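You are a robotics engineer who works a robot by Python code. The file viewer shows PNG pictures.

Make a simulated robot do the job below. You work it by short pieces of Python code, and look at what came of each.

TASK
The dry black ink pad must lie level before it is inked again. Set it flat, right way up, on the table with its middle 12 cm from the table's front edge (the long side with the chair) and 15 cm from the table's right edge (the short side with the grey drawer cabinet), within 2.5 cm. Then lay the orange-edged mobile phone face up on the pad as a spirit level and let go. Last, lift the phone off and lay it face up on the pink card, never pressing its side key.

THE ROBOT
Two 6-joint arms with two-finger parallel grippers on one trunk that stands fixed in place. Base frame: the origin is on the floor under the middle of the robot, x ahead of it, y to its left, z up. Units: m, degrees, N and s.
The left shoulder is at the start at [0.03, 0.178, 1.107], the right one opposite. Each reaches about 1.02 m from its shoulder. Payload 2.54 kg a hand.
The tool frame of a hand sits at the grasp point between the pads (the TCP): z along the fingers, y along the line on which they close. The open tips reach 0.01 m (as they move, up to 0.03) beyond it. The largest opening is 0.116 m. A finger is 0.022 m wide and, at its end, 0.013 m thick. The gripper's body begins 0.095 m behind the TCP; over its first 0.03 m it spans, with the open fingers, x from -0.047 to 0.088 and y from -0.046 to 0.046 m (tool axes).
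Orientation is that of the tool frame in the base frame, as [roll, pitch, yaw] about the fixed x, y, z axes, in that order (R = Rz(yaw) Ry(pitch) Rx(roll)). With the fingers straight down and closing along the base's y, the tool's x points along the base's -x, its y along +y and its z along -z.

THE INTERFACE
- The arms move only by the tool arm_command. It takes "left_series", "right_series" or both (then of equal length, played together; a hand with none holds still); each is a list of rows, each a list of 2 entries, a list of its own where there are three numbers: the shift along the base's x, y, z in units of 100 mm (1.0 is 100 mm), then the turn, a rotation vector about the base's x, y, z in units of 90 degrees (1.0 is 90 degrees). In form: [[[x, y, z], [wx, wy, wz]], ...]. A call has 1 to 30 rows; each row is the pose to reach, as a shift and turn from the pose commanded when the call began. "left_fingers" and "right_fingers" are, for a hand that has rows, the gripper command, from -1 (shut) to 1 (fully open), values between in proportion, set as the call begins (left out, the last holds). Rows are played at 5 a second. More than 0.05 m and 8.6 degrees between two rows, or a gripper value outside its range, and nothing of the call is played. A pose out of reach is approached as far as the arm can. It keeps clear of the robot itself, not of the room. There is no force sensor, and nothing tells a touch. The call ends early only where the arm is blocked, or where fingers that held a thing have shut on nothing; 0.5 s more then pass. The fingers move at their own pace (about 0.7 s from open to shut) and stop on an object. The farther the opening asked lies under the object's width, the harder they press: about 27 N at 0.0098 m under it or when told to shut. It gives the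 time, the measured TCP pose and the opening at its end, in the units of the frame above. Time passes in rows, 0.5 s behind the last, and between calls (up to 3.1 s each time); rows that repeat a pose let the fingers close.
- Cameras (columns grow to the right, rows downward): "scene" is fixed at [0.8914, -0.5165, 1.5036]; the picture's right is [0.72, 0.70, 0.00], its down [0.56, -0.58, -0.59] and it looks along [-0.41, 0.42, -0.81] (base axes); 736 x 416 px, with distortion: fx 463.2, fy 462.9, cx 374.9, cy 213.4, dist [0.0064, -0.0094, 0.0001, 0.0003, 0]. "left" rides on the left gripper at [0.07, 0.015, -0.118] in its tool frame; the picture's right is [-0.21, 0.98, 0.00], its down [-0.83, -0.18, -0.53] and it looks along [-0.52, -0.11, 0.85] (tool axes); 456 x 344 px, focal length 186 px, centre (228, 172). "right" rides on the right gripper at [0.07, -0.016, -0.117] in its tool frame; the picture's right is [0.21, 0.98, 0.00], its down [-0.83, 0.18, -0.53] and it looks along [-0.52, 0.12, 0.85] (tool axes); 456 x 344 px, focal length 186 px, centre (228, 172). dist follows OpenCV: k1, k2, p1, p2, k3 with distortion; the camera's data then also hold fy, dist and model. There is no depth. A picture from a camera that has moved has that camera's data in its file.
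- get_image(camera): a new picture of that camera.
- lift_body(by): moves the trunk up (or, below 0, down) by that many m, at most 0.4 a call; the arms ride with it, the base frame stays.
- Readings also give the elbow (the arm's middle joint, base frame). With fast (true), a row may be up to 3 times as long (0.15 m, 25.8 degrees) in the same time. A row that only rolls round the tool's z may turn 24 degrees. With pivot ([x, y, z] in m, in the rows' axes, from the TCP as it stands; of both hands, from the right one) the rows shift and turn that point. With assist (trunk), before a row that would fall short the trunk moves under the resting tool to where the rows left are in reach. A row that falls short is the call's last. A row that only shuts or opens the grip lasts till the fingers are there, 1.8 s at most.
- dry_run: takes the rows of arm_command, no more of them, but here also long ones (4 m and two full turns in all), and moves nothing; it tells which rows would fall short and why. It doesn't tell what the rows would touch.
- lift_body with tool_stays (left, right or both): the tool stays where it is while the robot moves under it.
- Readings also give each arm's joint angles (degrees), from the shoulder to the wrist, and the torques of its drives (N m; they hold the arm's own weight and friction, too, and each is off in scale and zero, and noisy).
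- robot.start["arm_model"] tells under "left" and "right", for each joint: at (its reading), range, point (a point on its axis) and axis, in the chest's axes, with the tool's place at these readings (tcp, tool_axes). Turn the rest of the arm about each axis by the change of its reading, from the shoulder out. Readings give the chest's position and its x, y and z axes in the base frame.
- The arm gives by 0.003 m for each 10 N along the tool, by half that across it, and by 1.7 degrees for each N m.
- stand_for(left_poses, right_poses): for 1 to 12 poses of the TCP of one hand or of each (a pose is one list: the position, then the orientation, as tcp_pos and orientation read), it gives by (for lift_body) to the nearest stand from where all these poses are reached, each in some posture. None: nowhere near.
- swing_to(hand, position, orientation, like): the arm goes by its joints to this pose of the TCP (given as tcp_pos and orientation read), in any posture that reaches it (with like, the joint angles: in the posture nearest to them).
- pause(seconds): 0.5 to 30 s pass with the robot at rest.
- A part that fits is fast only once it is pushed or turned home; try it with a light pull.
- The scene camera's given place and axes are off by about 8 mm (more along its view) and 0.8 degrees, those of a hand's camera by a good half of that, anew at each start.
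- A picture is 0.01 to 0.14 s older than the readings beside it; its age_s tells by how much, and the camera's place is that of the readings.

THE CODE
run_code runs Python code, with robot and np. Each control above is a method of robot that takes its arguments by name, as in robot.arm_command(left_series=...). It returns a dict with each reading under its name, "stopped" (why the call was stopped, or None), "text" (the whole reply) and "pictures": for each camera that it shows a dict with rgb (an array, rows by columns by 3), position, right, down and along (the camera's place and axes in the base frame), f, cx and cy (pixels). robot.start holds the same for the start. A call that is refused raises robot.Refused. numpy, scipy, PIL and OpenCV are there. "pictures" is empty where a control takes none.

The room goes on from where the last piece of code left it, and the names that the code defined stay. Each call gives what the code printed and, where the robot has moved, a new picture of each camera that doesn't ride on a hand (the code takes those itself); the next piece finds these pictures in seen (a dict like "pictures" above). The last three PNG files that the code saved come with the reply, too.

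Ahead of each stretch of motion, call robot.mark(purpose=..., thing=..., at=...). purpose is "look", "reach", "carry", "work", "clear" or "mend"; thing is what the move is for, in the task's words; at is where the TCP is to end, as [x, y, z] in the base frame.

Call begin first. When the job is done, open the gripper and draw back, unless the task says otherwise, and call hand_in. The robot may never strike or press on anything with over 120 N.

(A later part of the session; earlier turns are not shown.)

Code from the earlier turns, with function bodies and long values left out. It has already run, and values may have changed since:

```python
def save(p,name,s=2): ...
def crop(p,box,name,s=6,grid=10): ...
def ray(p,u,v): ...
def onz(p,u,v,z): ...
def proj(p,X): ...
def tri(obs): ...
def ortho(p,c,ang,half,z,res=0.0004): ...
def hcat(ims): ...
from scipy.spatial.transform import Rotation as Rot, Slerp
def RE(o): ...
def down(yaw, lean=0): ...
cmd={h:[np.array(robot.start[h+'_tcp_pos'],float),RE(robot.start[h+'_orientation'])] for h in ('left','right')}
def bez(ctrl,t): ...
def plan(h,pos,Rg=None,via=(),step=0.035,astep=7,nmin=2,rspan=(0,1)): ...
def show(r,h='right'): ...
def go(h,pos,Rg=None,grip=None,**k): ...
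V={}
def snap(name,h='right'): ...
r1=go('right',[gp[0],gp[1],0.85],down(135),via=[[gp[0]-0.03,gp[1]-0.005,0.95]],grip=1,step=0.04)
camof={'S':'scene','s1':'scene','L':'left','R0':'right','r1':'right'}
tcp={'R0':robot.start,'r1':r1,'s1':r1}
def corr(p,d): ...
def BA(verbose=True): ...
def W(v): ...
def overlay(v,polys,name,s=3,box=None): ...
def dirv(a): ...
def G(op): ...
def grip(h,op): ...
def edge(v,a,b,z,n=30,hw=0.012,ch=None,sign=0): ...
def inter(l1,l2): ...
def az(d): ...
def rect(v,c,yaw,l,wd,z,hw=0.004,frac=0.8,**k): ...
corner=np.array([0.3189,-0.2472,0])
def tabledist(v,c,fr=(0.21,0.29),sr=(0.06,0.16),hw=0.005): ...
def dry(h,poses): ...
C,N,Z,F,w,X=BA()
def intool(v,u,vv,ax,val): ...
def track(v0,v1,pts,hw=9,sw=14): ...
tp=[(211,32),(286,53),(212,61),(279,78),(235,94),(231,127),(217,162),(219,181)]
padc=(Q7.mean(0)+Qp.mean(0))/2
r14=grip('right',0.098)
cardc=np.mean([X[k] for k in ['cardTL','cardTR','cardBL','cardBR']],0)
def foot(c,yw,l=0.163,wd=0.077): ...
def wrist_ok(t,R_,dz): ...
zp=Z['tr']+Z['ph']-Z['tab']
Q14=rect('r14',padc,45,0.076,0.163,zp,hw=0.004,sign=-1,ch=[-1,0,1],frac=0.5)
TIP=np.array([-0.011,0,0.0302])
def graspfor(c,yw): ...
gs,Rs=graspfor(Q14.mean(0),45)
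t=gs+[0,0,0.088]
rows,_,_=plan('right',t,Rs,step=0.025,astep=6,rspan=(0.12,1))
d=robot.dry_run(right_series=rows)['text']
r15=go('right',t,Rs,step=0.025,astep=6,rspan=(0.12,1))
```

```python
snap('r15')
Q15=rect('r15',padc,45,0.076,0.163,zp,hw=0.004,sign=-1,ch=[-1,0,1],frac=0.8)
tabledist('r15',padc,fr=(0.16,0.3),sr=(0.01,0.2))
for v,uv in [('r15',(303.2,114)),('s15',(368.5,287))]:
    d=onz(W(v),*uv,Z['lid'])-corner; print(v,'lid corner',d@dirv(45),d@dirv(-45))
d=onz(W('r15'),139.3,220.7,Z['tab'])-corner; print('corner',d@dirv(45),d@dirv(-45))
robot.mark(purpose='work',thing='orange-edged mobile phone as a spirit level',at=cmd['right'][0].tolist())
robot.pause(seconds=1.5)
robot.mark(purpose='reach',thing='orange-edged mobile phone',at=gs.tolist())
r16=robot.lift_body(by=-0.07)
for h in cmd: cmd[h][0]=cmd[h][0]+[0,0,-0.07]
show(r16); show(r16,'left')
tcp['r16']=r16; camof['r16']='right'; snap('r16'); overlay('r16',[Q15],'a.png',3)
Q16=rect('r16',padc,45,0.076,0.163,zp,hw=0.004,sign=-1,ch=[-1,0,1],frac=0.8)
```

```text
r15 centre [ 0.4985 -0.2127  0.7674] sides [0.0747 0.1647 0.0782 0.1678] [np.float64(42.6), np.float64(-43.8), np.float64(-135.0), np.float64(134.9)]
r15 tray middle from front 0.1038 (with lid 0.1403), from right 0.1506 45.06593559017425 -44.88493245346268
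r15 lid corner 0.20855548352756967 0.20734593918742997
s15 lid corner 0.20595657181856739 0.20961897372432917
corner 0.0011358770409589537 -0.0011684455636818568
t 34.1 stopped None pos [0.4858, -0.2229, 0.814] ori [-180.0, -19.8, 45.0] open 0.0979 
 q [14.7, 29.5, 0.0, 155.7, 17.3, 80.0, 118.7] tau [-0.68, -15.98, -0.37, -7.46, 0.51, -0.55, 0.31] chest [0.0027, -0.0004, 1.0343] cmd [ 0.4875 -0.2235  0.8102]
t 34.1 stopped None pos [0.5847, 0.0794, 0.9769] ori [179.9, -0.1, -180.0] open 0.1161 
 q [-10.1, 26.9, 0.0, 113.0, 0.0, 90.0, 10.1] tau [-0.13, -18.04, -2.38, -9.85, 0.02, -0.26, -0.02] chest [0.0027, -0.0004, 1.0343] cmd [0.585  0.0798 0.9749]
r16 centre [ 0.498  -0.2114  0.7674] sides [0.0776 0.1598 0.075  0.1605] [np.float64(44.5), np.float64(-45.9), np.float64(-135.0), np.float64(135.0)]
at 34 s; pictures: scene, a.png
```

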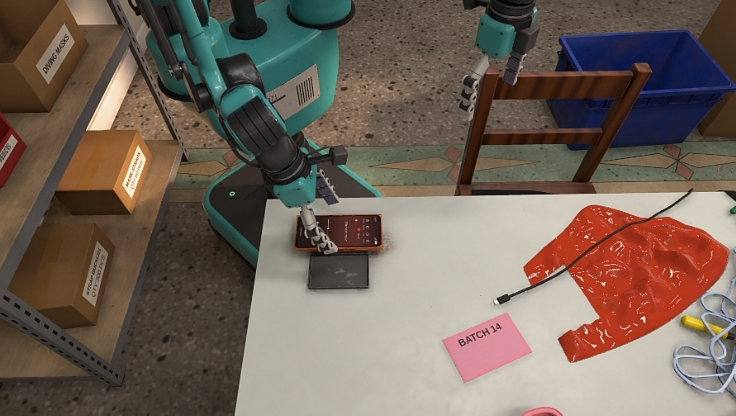

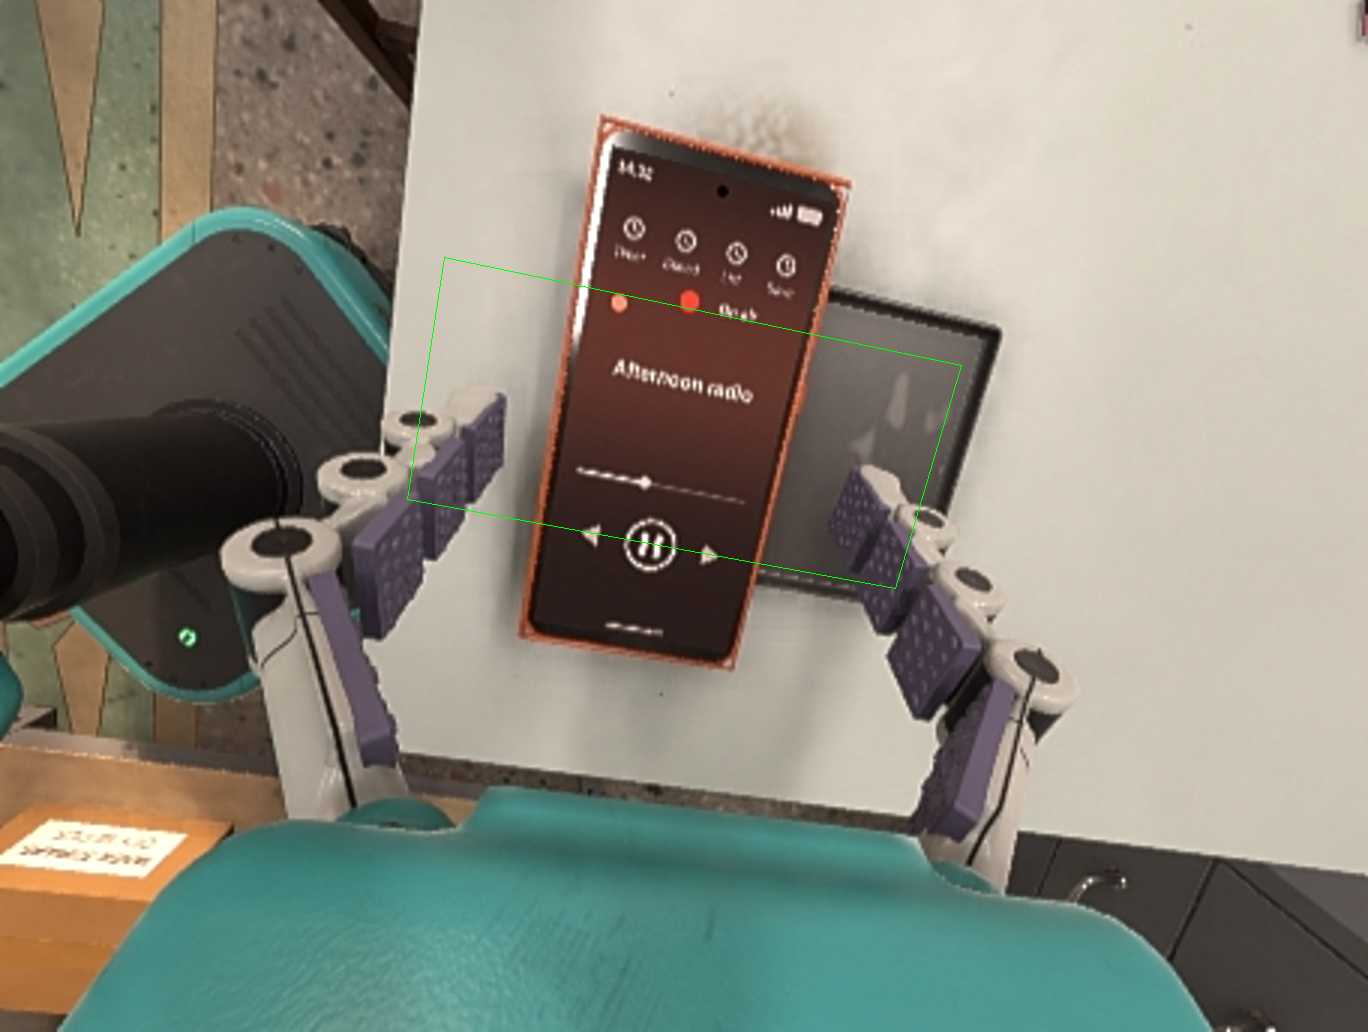

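```python
Rt=RE(r1['right_orientation']); camp=Rt.inv().apply(V['r1']['position']-np.array(r1['right_tcp_pos'])); camB=Rt.inv().as_matrix()@np.stack([V['r1'][k] for k in ('right','down','along')],1)
def tcpof(v):
    p=V[v]; R_=Rot.from_matrix(np.stack([p[k] for k in ('right','down','along')],1)@camB.T); return p['position']-R_.apply(camp),R_
snap('r16'); Q16=rect('r16',padc,45,0.163,0.076,zp,hw=0.004,sign=-1,ch=[-1,0,1],frac=0.8)
m,Rm=tcpof('r16'); print(m,Rm.as_euler('xyz',degrees=True))
assert abs(np.linalg.norm(Q16[1]-Q16[0])-0.164)<0.003
gs,Rs=graspfor(Q16.mean(0),45); print(gs)
robot.mark(purpose='reach',thing='orange-edged mobile phone',at=gs.tolist())
r17=go('right',cmd['right'][0]+gs-m,step=0.01,grip=G(0.09))
tcp['r17']=r17; camof['r17']='right'; snap('r17')
Q17=rect('r17',padc,45,0.163,0.076,zp,hw=0.004,sign=-1,ch=[-1,0,1],frac=0.8)
m,Rm=tcpof('r17'); k=m+Rm.apply(TIP)-Q17.mean(0); print('low tip corner: along',k@dirv(45),'across',k@dirv(-45),'below top',k[2])
overlay('r17',[Q17],'a.png',3)
```

```text
r16 centre [ 0.4982 -0.2091  0.7674] sides [0.164  0.0725 0.1642 0.0716] [np.float64(45.2), np.float64(-44.8), np.float64(-135.2), np.float64(135.0)]
[ 0.4847 -0.222   0.8119] [-179.7126  -19.8483   44.9936]
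[ 0.4871 -0.2203  0.7922]
2 rows
t 34.9 stopped None pos [0.4871, -0.2214, 0.7935] ori [-179.9, -19.8, 45.0] open 0.0897 
 q [14.4, 33.4, 0.0, 159.3, 17.3, 80.0, 119.0] tau [-0.73, -16.49, -0.44, -6.56, 0.46, -0.39, 0.31] chest [0.003, -0.0005, 1.0344] cmd [ 0.4899 -0.2218  0.7905]
r17 centre [ 0.4958 -0.2104  0.7674] sides [0.1646 0.0776 0.1647 0.0775] [np.float64(44.8), np.float64(-44.8), np.float64(-135.2), np.float64(135.1)]
low tip corner: along -0.015727132721984293 across 0.002666906849383021 below top -0.007357744539732813
at 35 s; pictures: scene, a.png
```

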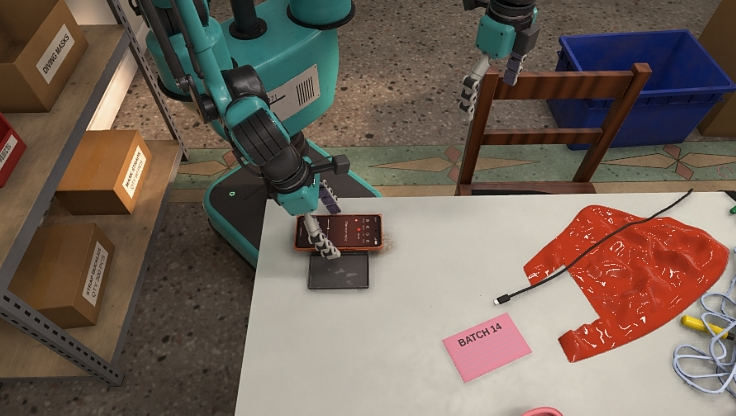

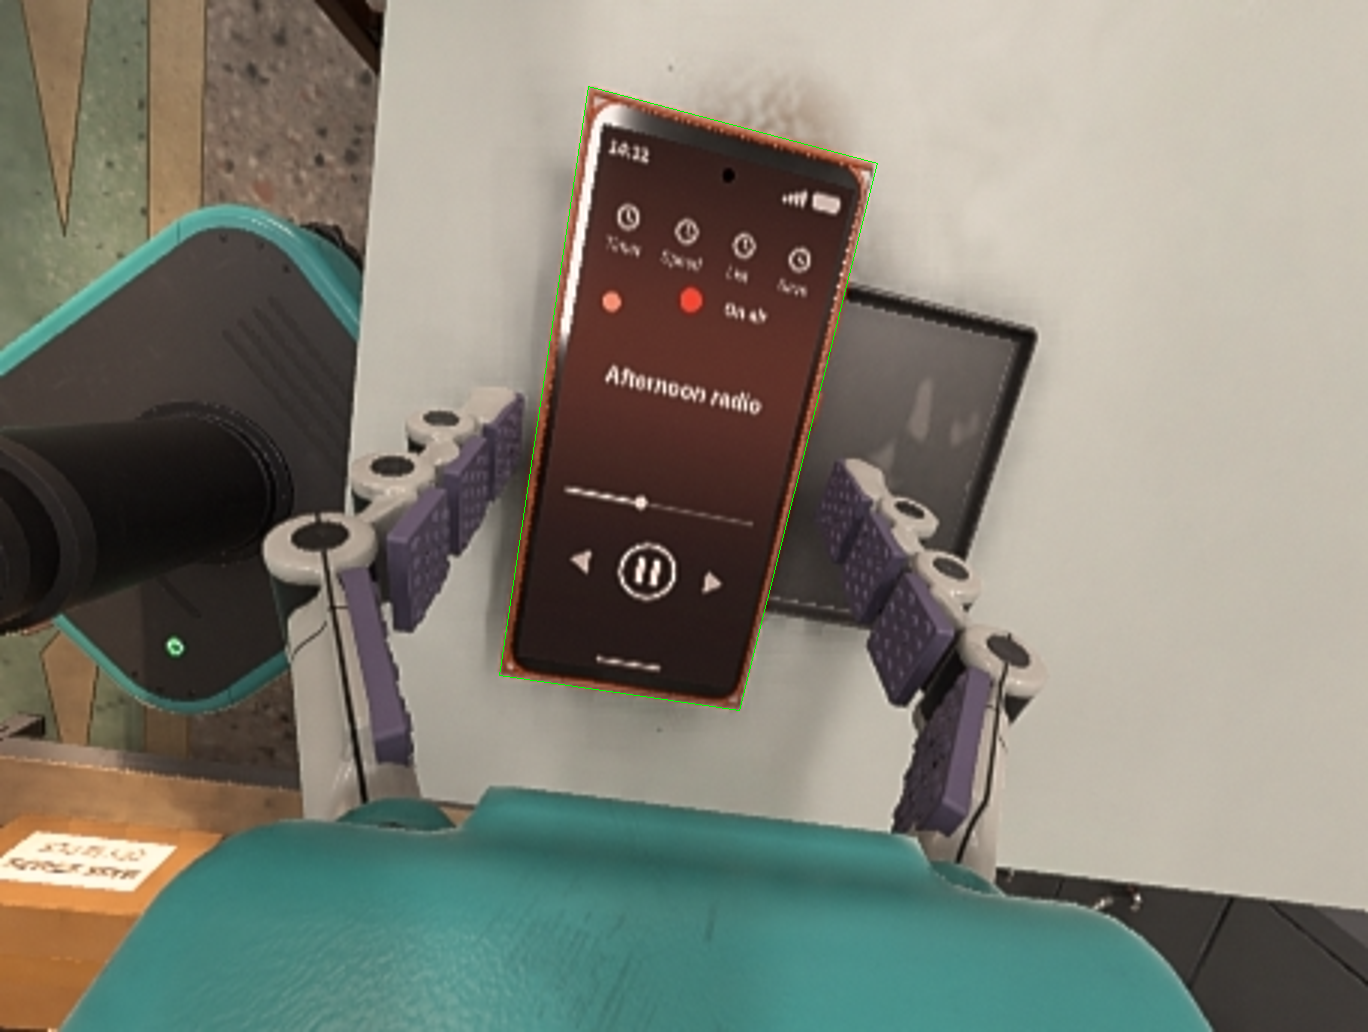

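```python
snap('r17'); Q17=rect('r17',padc,45,0.163,0.076,zp,hw=0.004,sign=-1,ch=[-1,0,1],frac=0.8)
m,Rm=tcpof('r17'); k=m+Rm.apply(TIP)-Q17.mean(0); print(k@dirv(45),k@dirv(-45),k[2]); assert -0.02<k@dirv(45)<-0.013 and abs(k@dirv(-45))<0.004
r18=go('right',cmd['right'][0]-0.002*dirv(-45)+(-0.0172-k@dirv(45))*dirv(45),grip=G(0.06),nmin=1)
tcp['r18']=r18; camof['r18']='right'; snap('r18')
crop(V['r18'],(120,60,340,240),'a.png',6)
snap('s18','scene'); camof['s18']='scene'; crop(V['s18'],(280,195,400,295),'b.png',9)
```

```text
r17 centre [ 0.4958 -0.2104  0.7674] sides [0.1646 0.0777 0.1648 0.0775] [np.float64(44.9), np.float64(-44.8), np.float64(-135.2), np.float64(135.1)]
-0.01572619768672725 0.0026683931131254056 -0.007357744539732813
1 rows
t 35.6 stopped None pos [0.4848, -0.2216, 0.792] ori [-179.8, -19.9, 45.0] open 0.0778 
 q [14.5, 33.3, 0.0, 159.7, 17.4, 80.1, 119.0] tau [0.01, -16.79, -0.59, -7.28, 0.49, -0.45, 0.28] chest [0.0029, -0.0005, 1.0344] cmd [ 0.4874 -0.2215  0.7905]
at 36 s; pictures: scene, a.png, b.png
```

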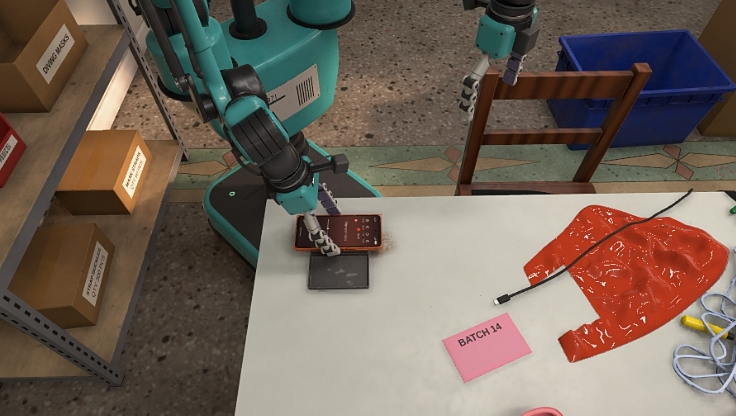

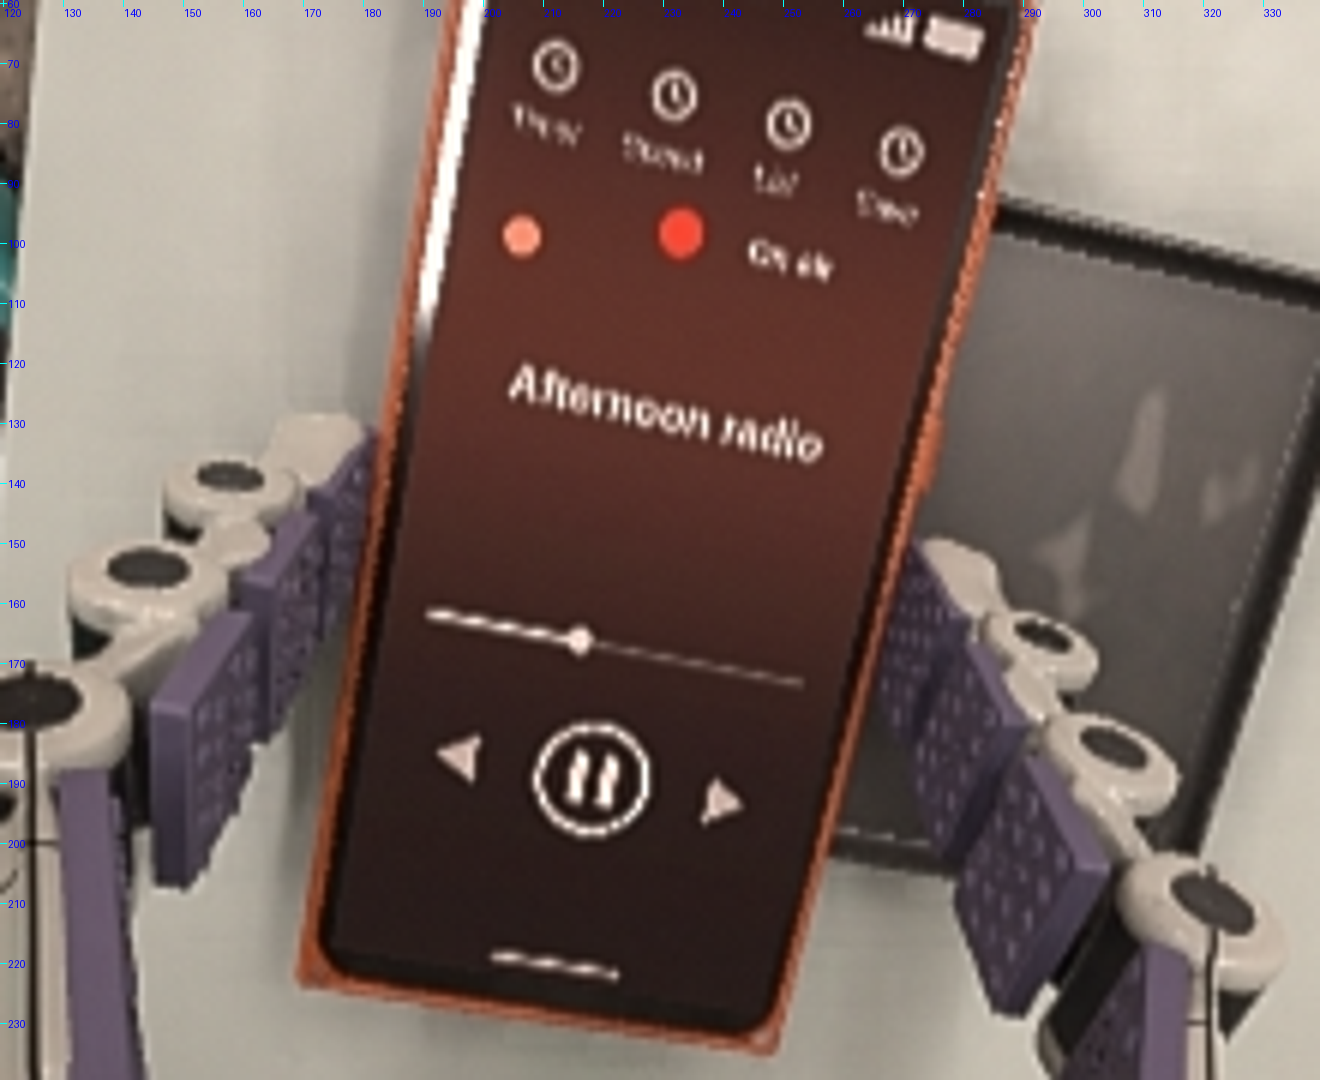

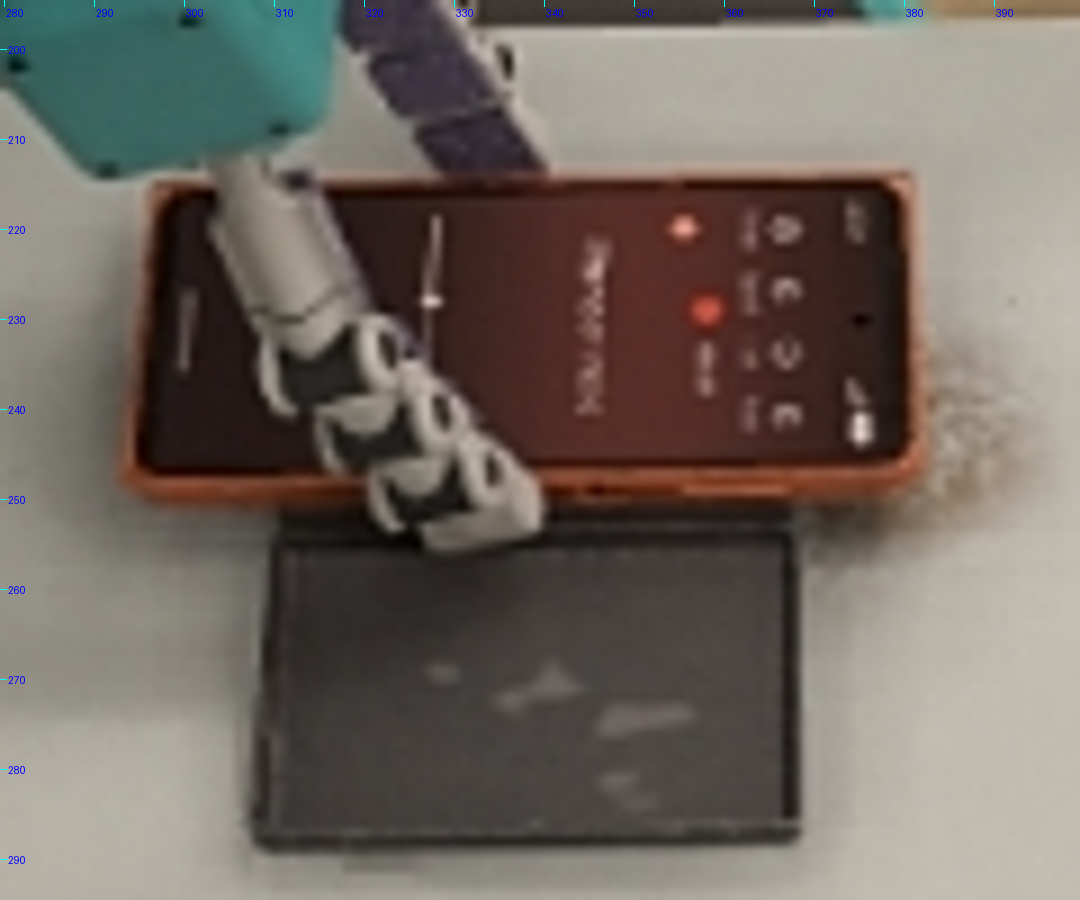

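```python
snap('r18'); Q18=rect('r18',padc,45,0.163,0.076,zp,hw=0.004,sign=-1,ch=[-1,0,1],frac=0.8); m18,R18=tcpof('r18'); print(m18)
tp2=[(212,70),(269,85),(233,98),(216,166),(218,189),(212,220)]
off2=m18-Q18.mean(0); off2[2]=0; dR2=Rot.from_euler('z',10,degrees=True)
pc=cardc+dR2.apply(off2); pc[2]=m18[2]-(Z['tr']-Z['tab']); print(off2,pc)
robot.mark(purpose='carry',thing='orange-edged mobile phone',at=pc.tolist())
r19=go('right',cmd['right'][0]+[0.002,0,0.018],step=0.01)
snap('r19'); camof['r19']='right'; print(track('r18','r19',tp2).T); save(V['r19'],'a.png',2)
p0=cmd['right'][0]
kw=dict(via=[p0+[0.04,0,0.025],pc+[-0.02,0,0.055]],step=0.03)
rows,_,_=plan('right',pc+[0,0,0.016],dR2*cmd['right'][1],**kw); print(robot.dry_run(right_series=rows)['text'])
```

```text
r18 centre [ 0.4951 -0.2106  0.7674] sides [0.1637 0.077  0.1638 0.0771] [np.float64(44.9), np.float64(-44.8), np.float64(-135.1), np.float64(135.1)]
[ 0.4835 -0.223   0.7906]
[-0.0116 -0.0125  0.    ] [ 0.8168 -0.204   0.7755]
2 rows
t 36.5 stopped None pos [0.4866, -0.2219, 0.8114] ori [-179.9, -19.7, 45.0] open 0.0778 
 q [14.4, 30.1, 0.0, 156.2, 17.2, 80.1, 119.0] tau [0.05, -16.96, -0.46, -8.16, 0.79, -0.66, 0.25] chest [0.003, -0.0005, 1.0343] cmd [ 0.4894 -0.2215  0.8085]
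[[-0.0104 -0.0136 -0.0079 -0.0149 -0.0251  0.0342]
 [-0.0158 -0.0112  0.0321 -0.0037 -0.0253  0.0286]
 [ 0.9985  0.9982  0.9984  0.9994  0.999   0.9973]]
every row is in reach
at 36 s; pictures: scene, a.png
```

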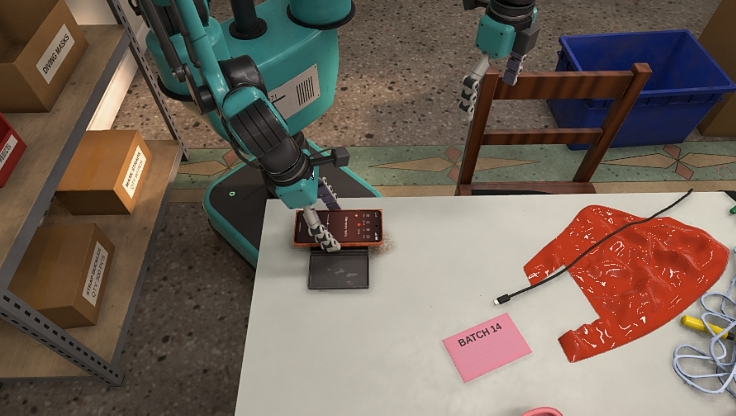

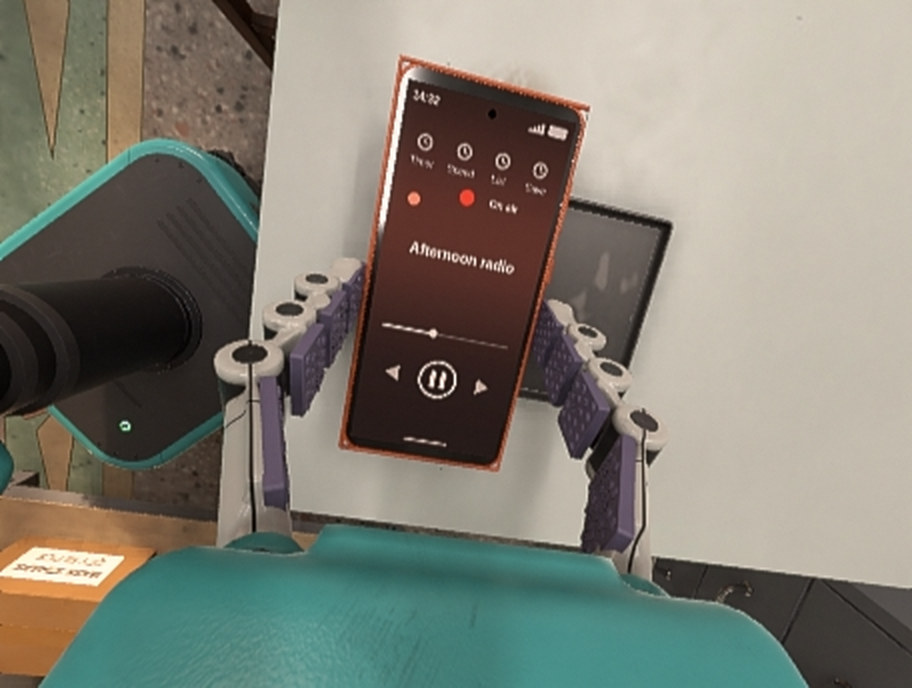

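```python
r20=go('right',pc+[0.002,0,0.016],dR2*cmd['right'][1],**kw)
snap('r20'); camof['r20']='right'; print(track('r18','r20',tp2).T)
overlay('r20',[[X[k] for k in ['cardTL','cardTR','cardBR','cardBL']]],'a.png',3)
snap('s20','scene'); camof['s20']='scene'; crop(V['s20'],(400,270,610,416),'b.png',5)
```

```text
17 rows
t 40.3 stopped None pos [0.8171, -0.2039, 0.7928] ori [-180.0, -20.1, 55.0] open 0.0778 
 q [7.3, 72.0, 0.0, 111.2, 17.9, 80.5, 116.3] tau [-0.28, -31.84, -0.37, -14.3, 0.67, -0.48, 0.33] chest [0.0042, -0.0015, 1.0358] cmd [ 0.8188 -0.204   0.7915]
[[-0.0129 -0.0143 -0.0078 -0.0043 -0.0244  0.1371]
 [-0.0211 -0.0172  0.0178 -0.0097 -0.0377  0.0257]
 [ 0.998   0.9978  0.9984  0.9989  0.9985  0.9924]]
at 40 s; pictures: scene, a.png, b.png
```

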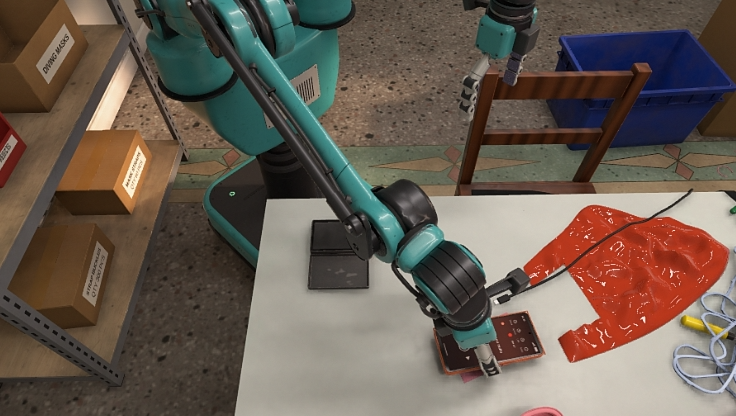

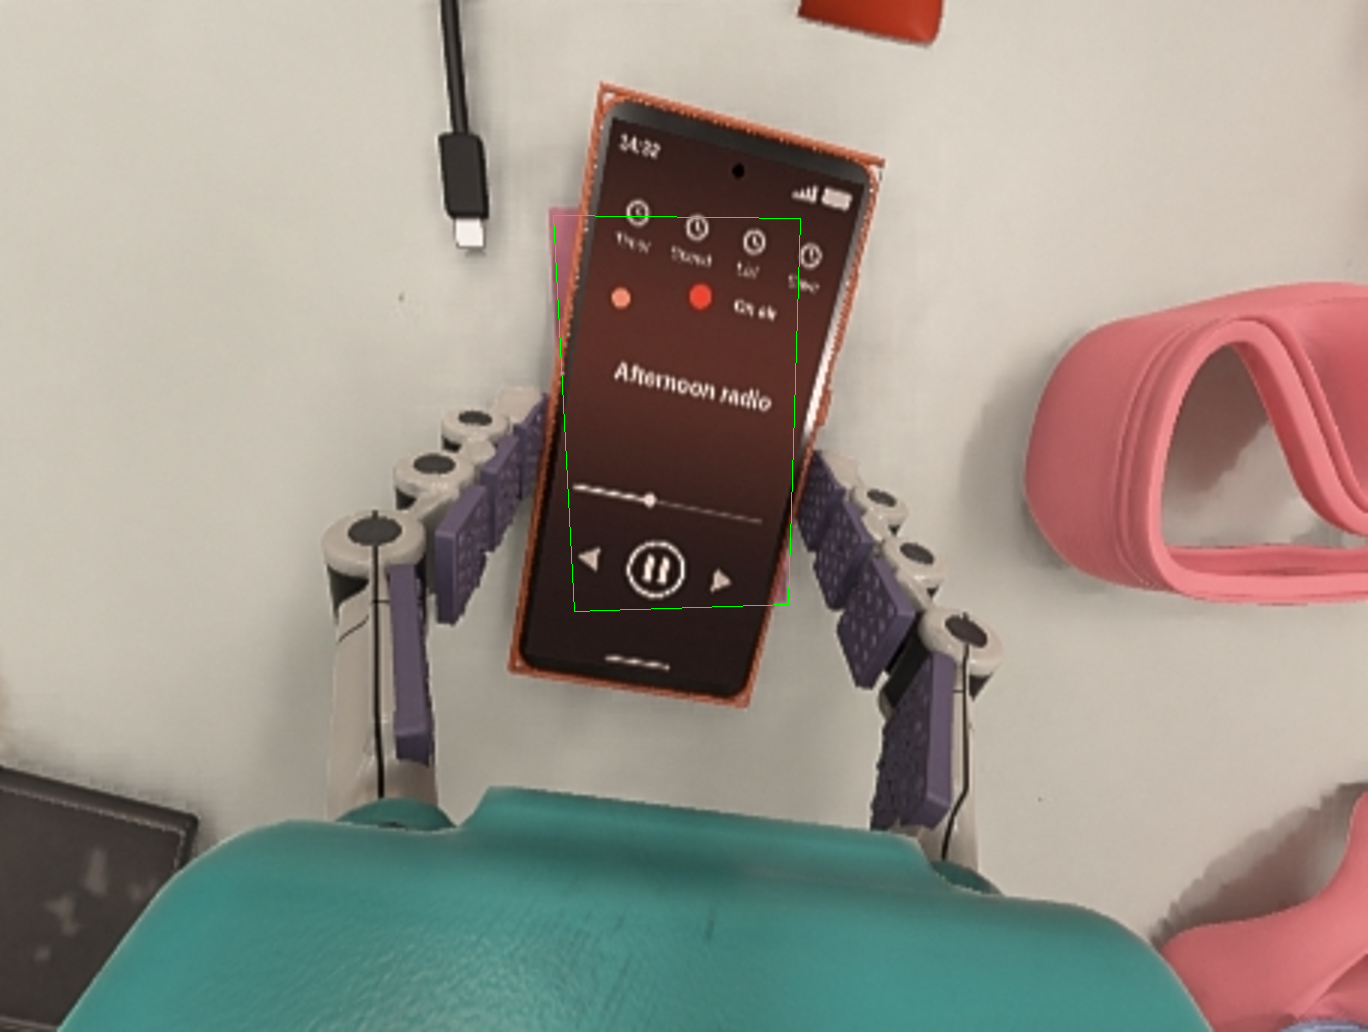

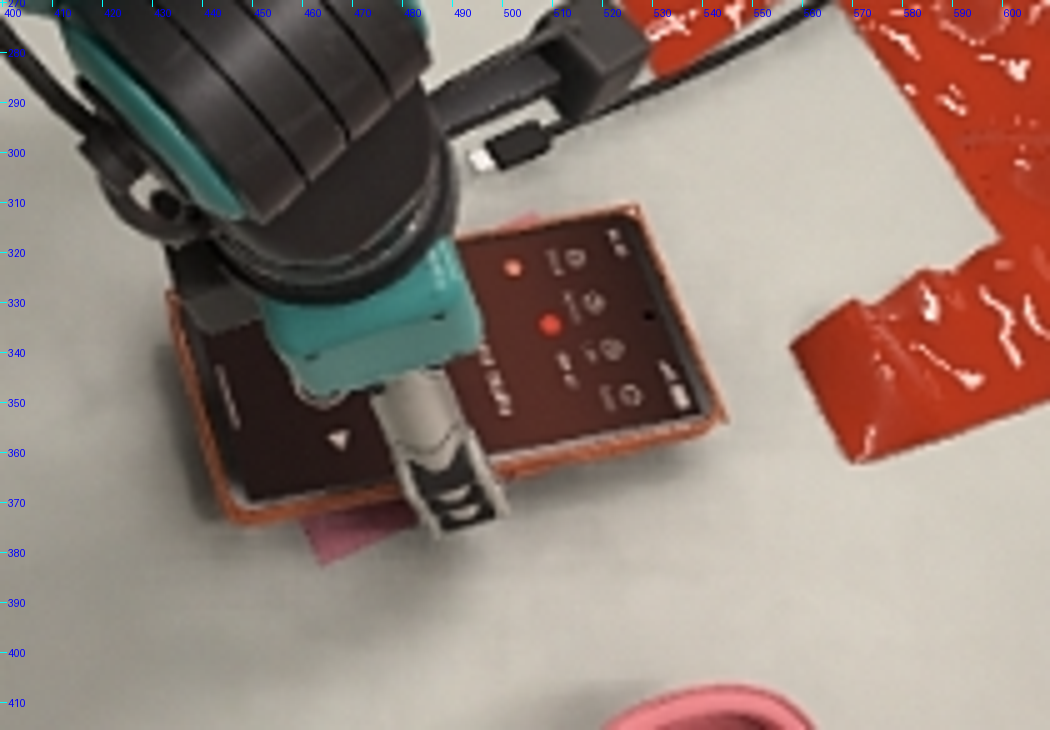

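```python
t=cmd['right'][0]+[-0.0005,0.0015,0]; t[2]=0.7738
r21=go('right',t,step=0.007)
snap('r21'); camof['r21']='right'; print(track('r18','r21',tp2).T)
overlay('r21',[[X[k] for k in ['cardTL','cardTR','cardBR','cardBL']]],'a.png',3)
```

```text
4 rows
t 41.4 stopped None pos [0.8176, -0.2018, 0.7798] ori [179.8, -20.0, 54.8] open 0.0778 
 q [7.1, 73.4, 0.0, 112.4, 17.7, 80.5, 116.4] tau [-1.36, -29.63, -0.52, -11.52, 0.67, 0.41, 0.36] chest [0.0034, -0.0004, 1.035] cmd [ 0.8183 -0.2025  0.7738]
[[-0.0078 -0.0101 -0.0106  0.0004 -0.0194  0.0848]
 [-0.019  -0.0135  0.0168 -0.0069 -0.0301  0.0227]
 [ 0.9986  0.9986  0.9986  0.9993  0.9993  0.9945]]
at 41 s; pictures: scene, a.png
```

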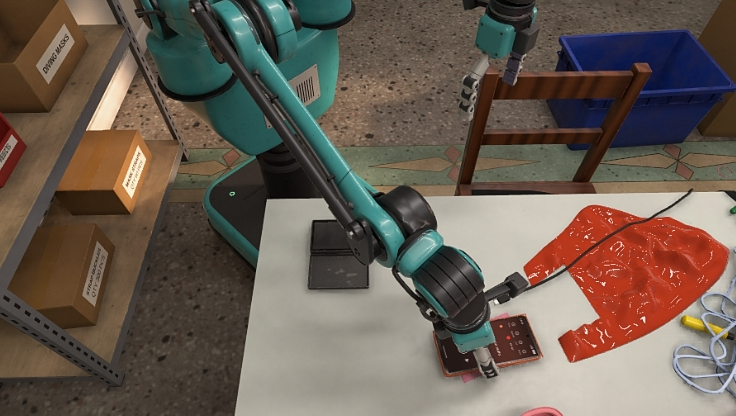

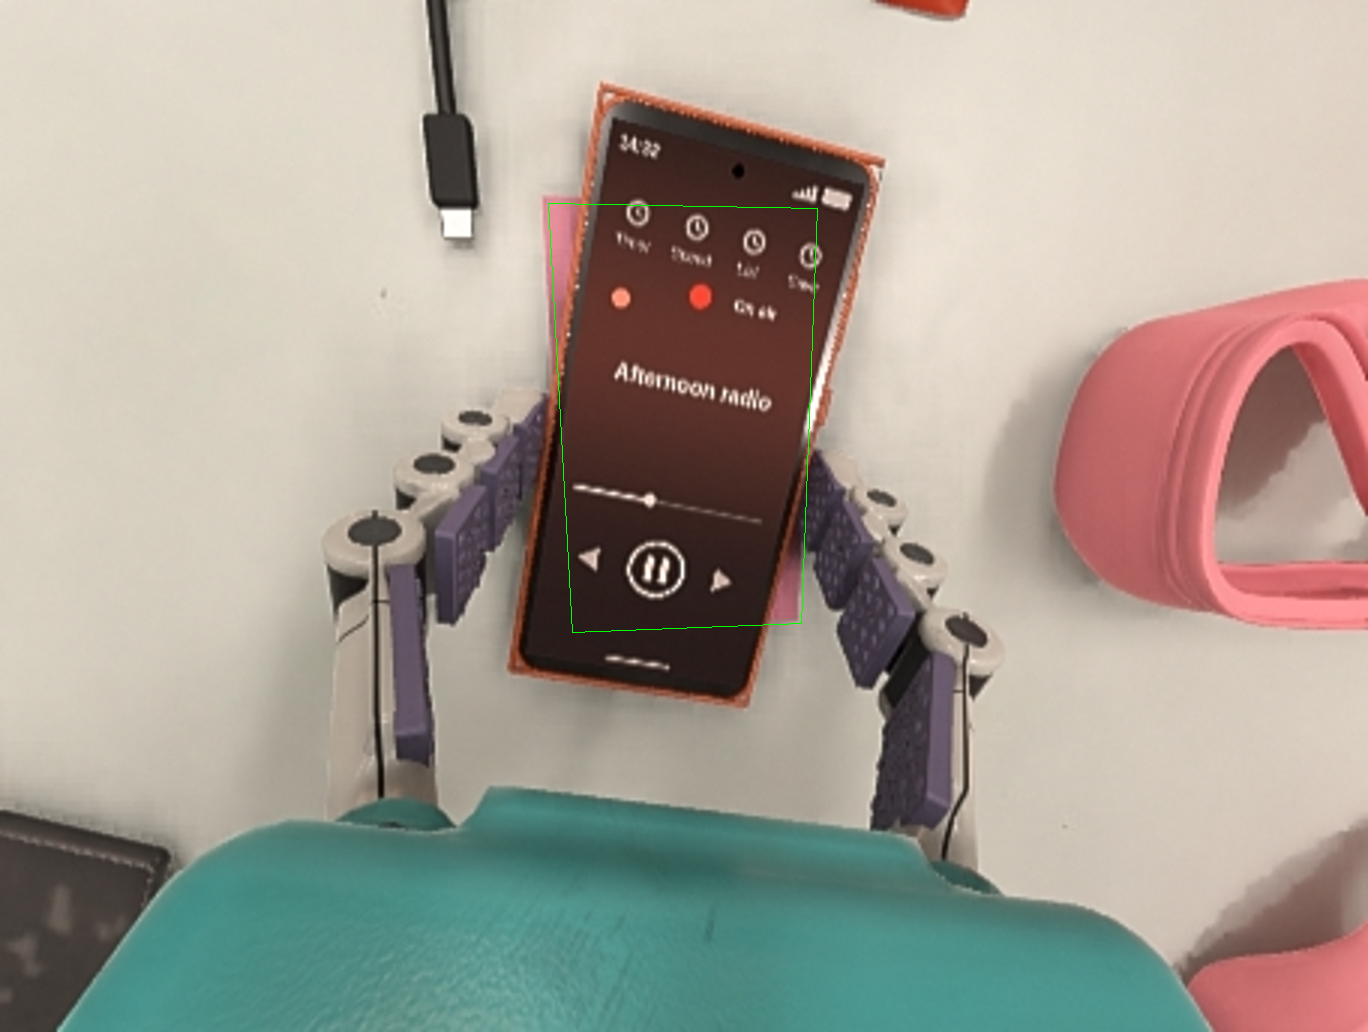

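```python
p0=cmd['right'][0]; t=p0+[-0.09,-0.09,0.14]
robot.mark(purpose='clear',thing='orange-edged mobile phone',at=t.tolist())
r22=grip('right',0.1)
snap('r22'); print(track('r18','r22',tp2).T); assert r22['right_opening']>0.095
r23=go('right',t,via=[p0+[-0.003,-0.004,0.075],p0+[-0.02,-0.025,0.115]],step=0.035)
snap('r23'); camof['r23']='right'; save(V['r23'],'a.png',3)
```

```text
t 42.2 stopped None pos [0.8158, -0.2016, 0.776] ori [179.9, -20.0, 54.8] open 0.1001 
 q [7.1, 73.6, 0.0, 112.6, 17.7, 80.5, 116.5] tau [0.0, -32.06, -0.3, -13.28, 0.63, -0.46, 0.27] chest [0.0038, -0.0005, 1.0348] cmd [ 0.8183 -0.2025  0.7738]
[[-0.1068  0.6039  0.0704 -0.2423 -0.0211  0.2568]
 [-0.4879 -0.1994  0.0481  1.0965  1.3644  2.0133]
 [ 0.8572  0.8056  0.9964  0.9817  0.9006  0.9879]]
9 rows
t 44.4 stopped None pos [0.7264, -0.292, 0.9162] ori [179.9, -20.1, 55.0] open 0.1001 
 q [15.7, 48.7, 0.0, 111.6, 19.0, 83.2, 108.3] tau [-0.05, -27.03, -0.34, -13.59, 0.53, -0.27, 0.27] chest [0.0035, -0.0008, 1.0348] cmd [ 0.7283 -0.2925  0.9138]
at 44 s; pictures: scene, a.png
```

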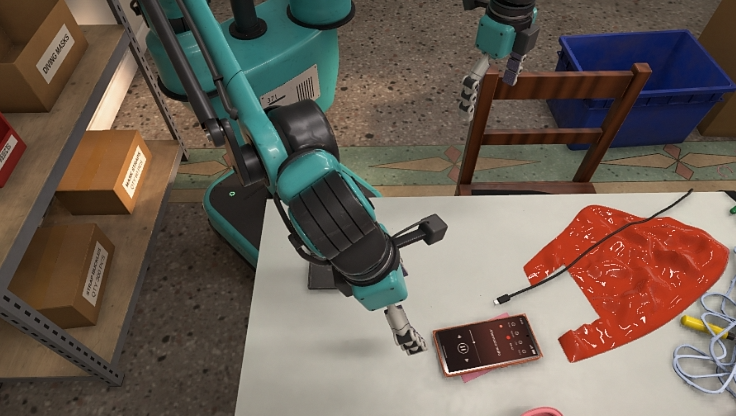

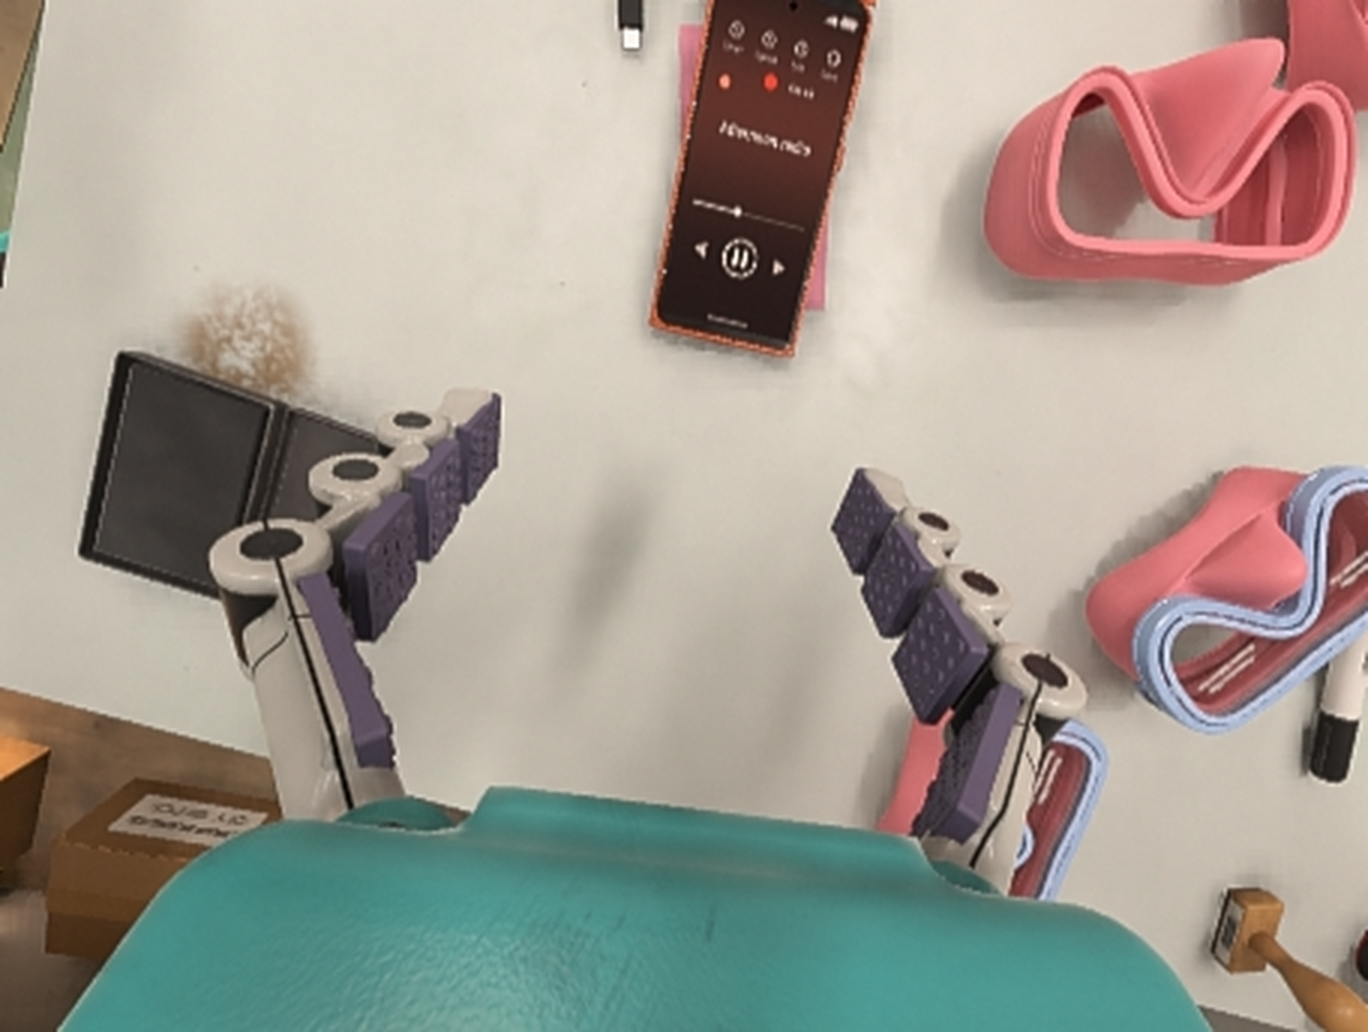

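```python
for n,c in [('rF','right'),('lF','left'),('sF','scene')]: snap(n,c); camof[n]=c
QF=rect('lF',padc,45,0.109,0.069,Z['tr'],sign=-1,hw=0.003)
a=onz(W('rF'),39.5,116.7,Z['tr']); b=onz(W('rF'),25.5,184.5,Z['tr']); c=onz(W('rF'),93,133.5,Z['tr'])
cc=(b+c)/2; d=cc-corner; print('tray middle: right',d@dirv(45),'front',d@dirv(-45),'with lid',d@dirv(-45)+0.0365)
PF=rect('sF',cardc,55,0.163,0.076,Z['ph'],hw=0.005,sign=-1,ch=[0,1,0]); print('phone - card',(PF.mean(0)-cardc)[:2])
save(V['lF'],'a.png',3); save(V['sF'],'b.png',2); overlay('rF',[foot(padc,45,0.109,0.069)],'c.png',3)
```

```text
lF centre [ 0.4986 -0.2149  0.7585] sides [0.1082 0.0686 0.1077 0.0687] [np.float64(45.0), np.float64(-45.0), np.float64(-134.9), np.float64(135.4)]
tray middle: right 0.15632102492743963 front 0.10297034086623677 with lid 0.13947034086623677
sF centre [ 0.824  -0.1877  0.7523] sides [0.1619 0.0709 0.1574 0.0726] [np.float64(54.5), np.float64(-34.5), np.float64(-125.0), np.float64(149.0)]
phone - card [-0.002  0.002]
at 44 s; pictures: a.png, b.png, c.png
```

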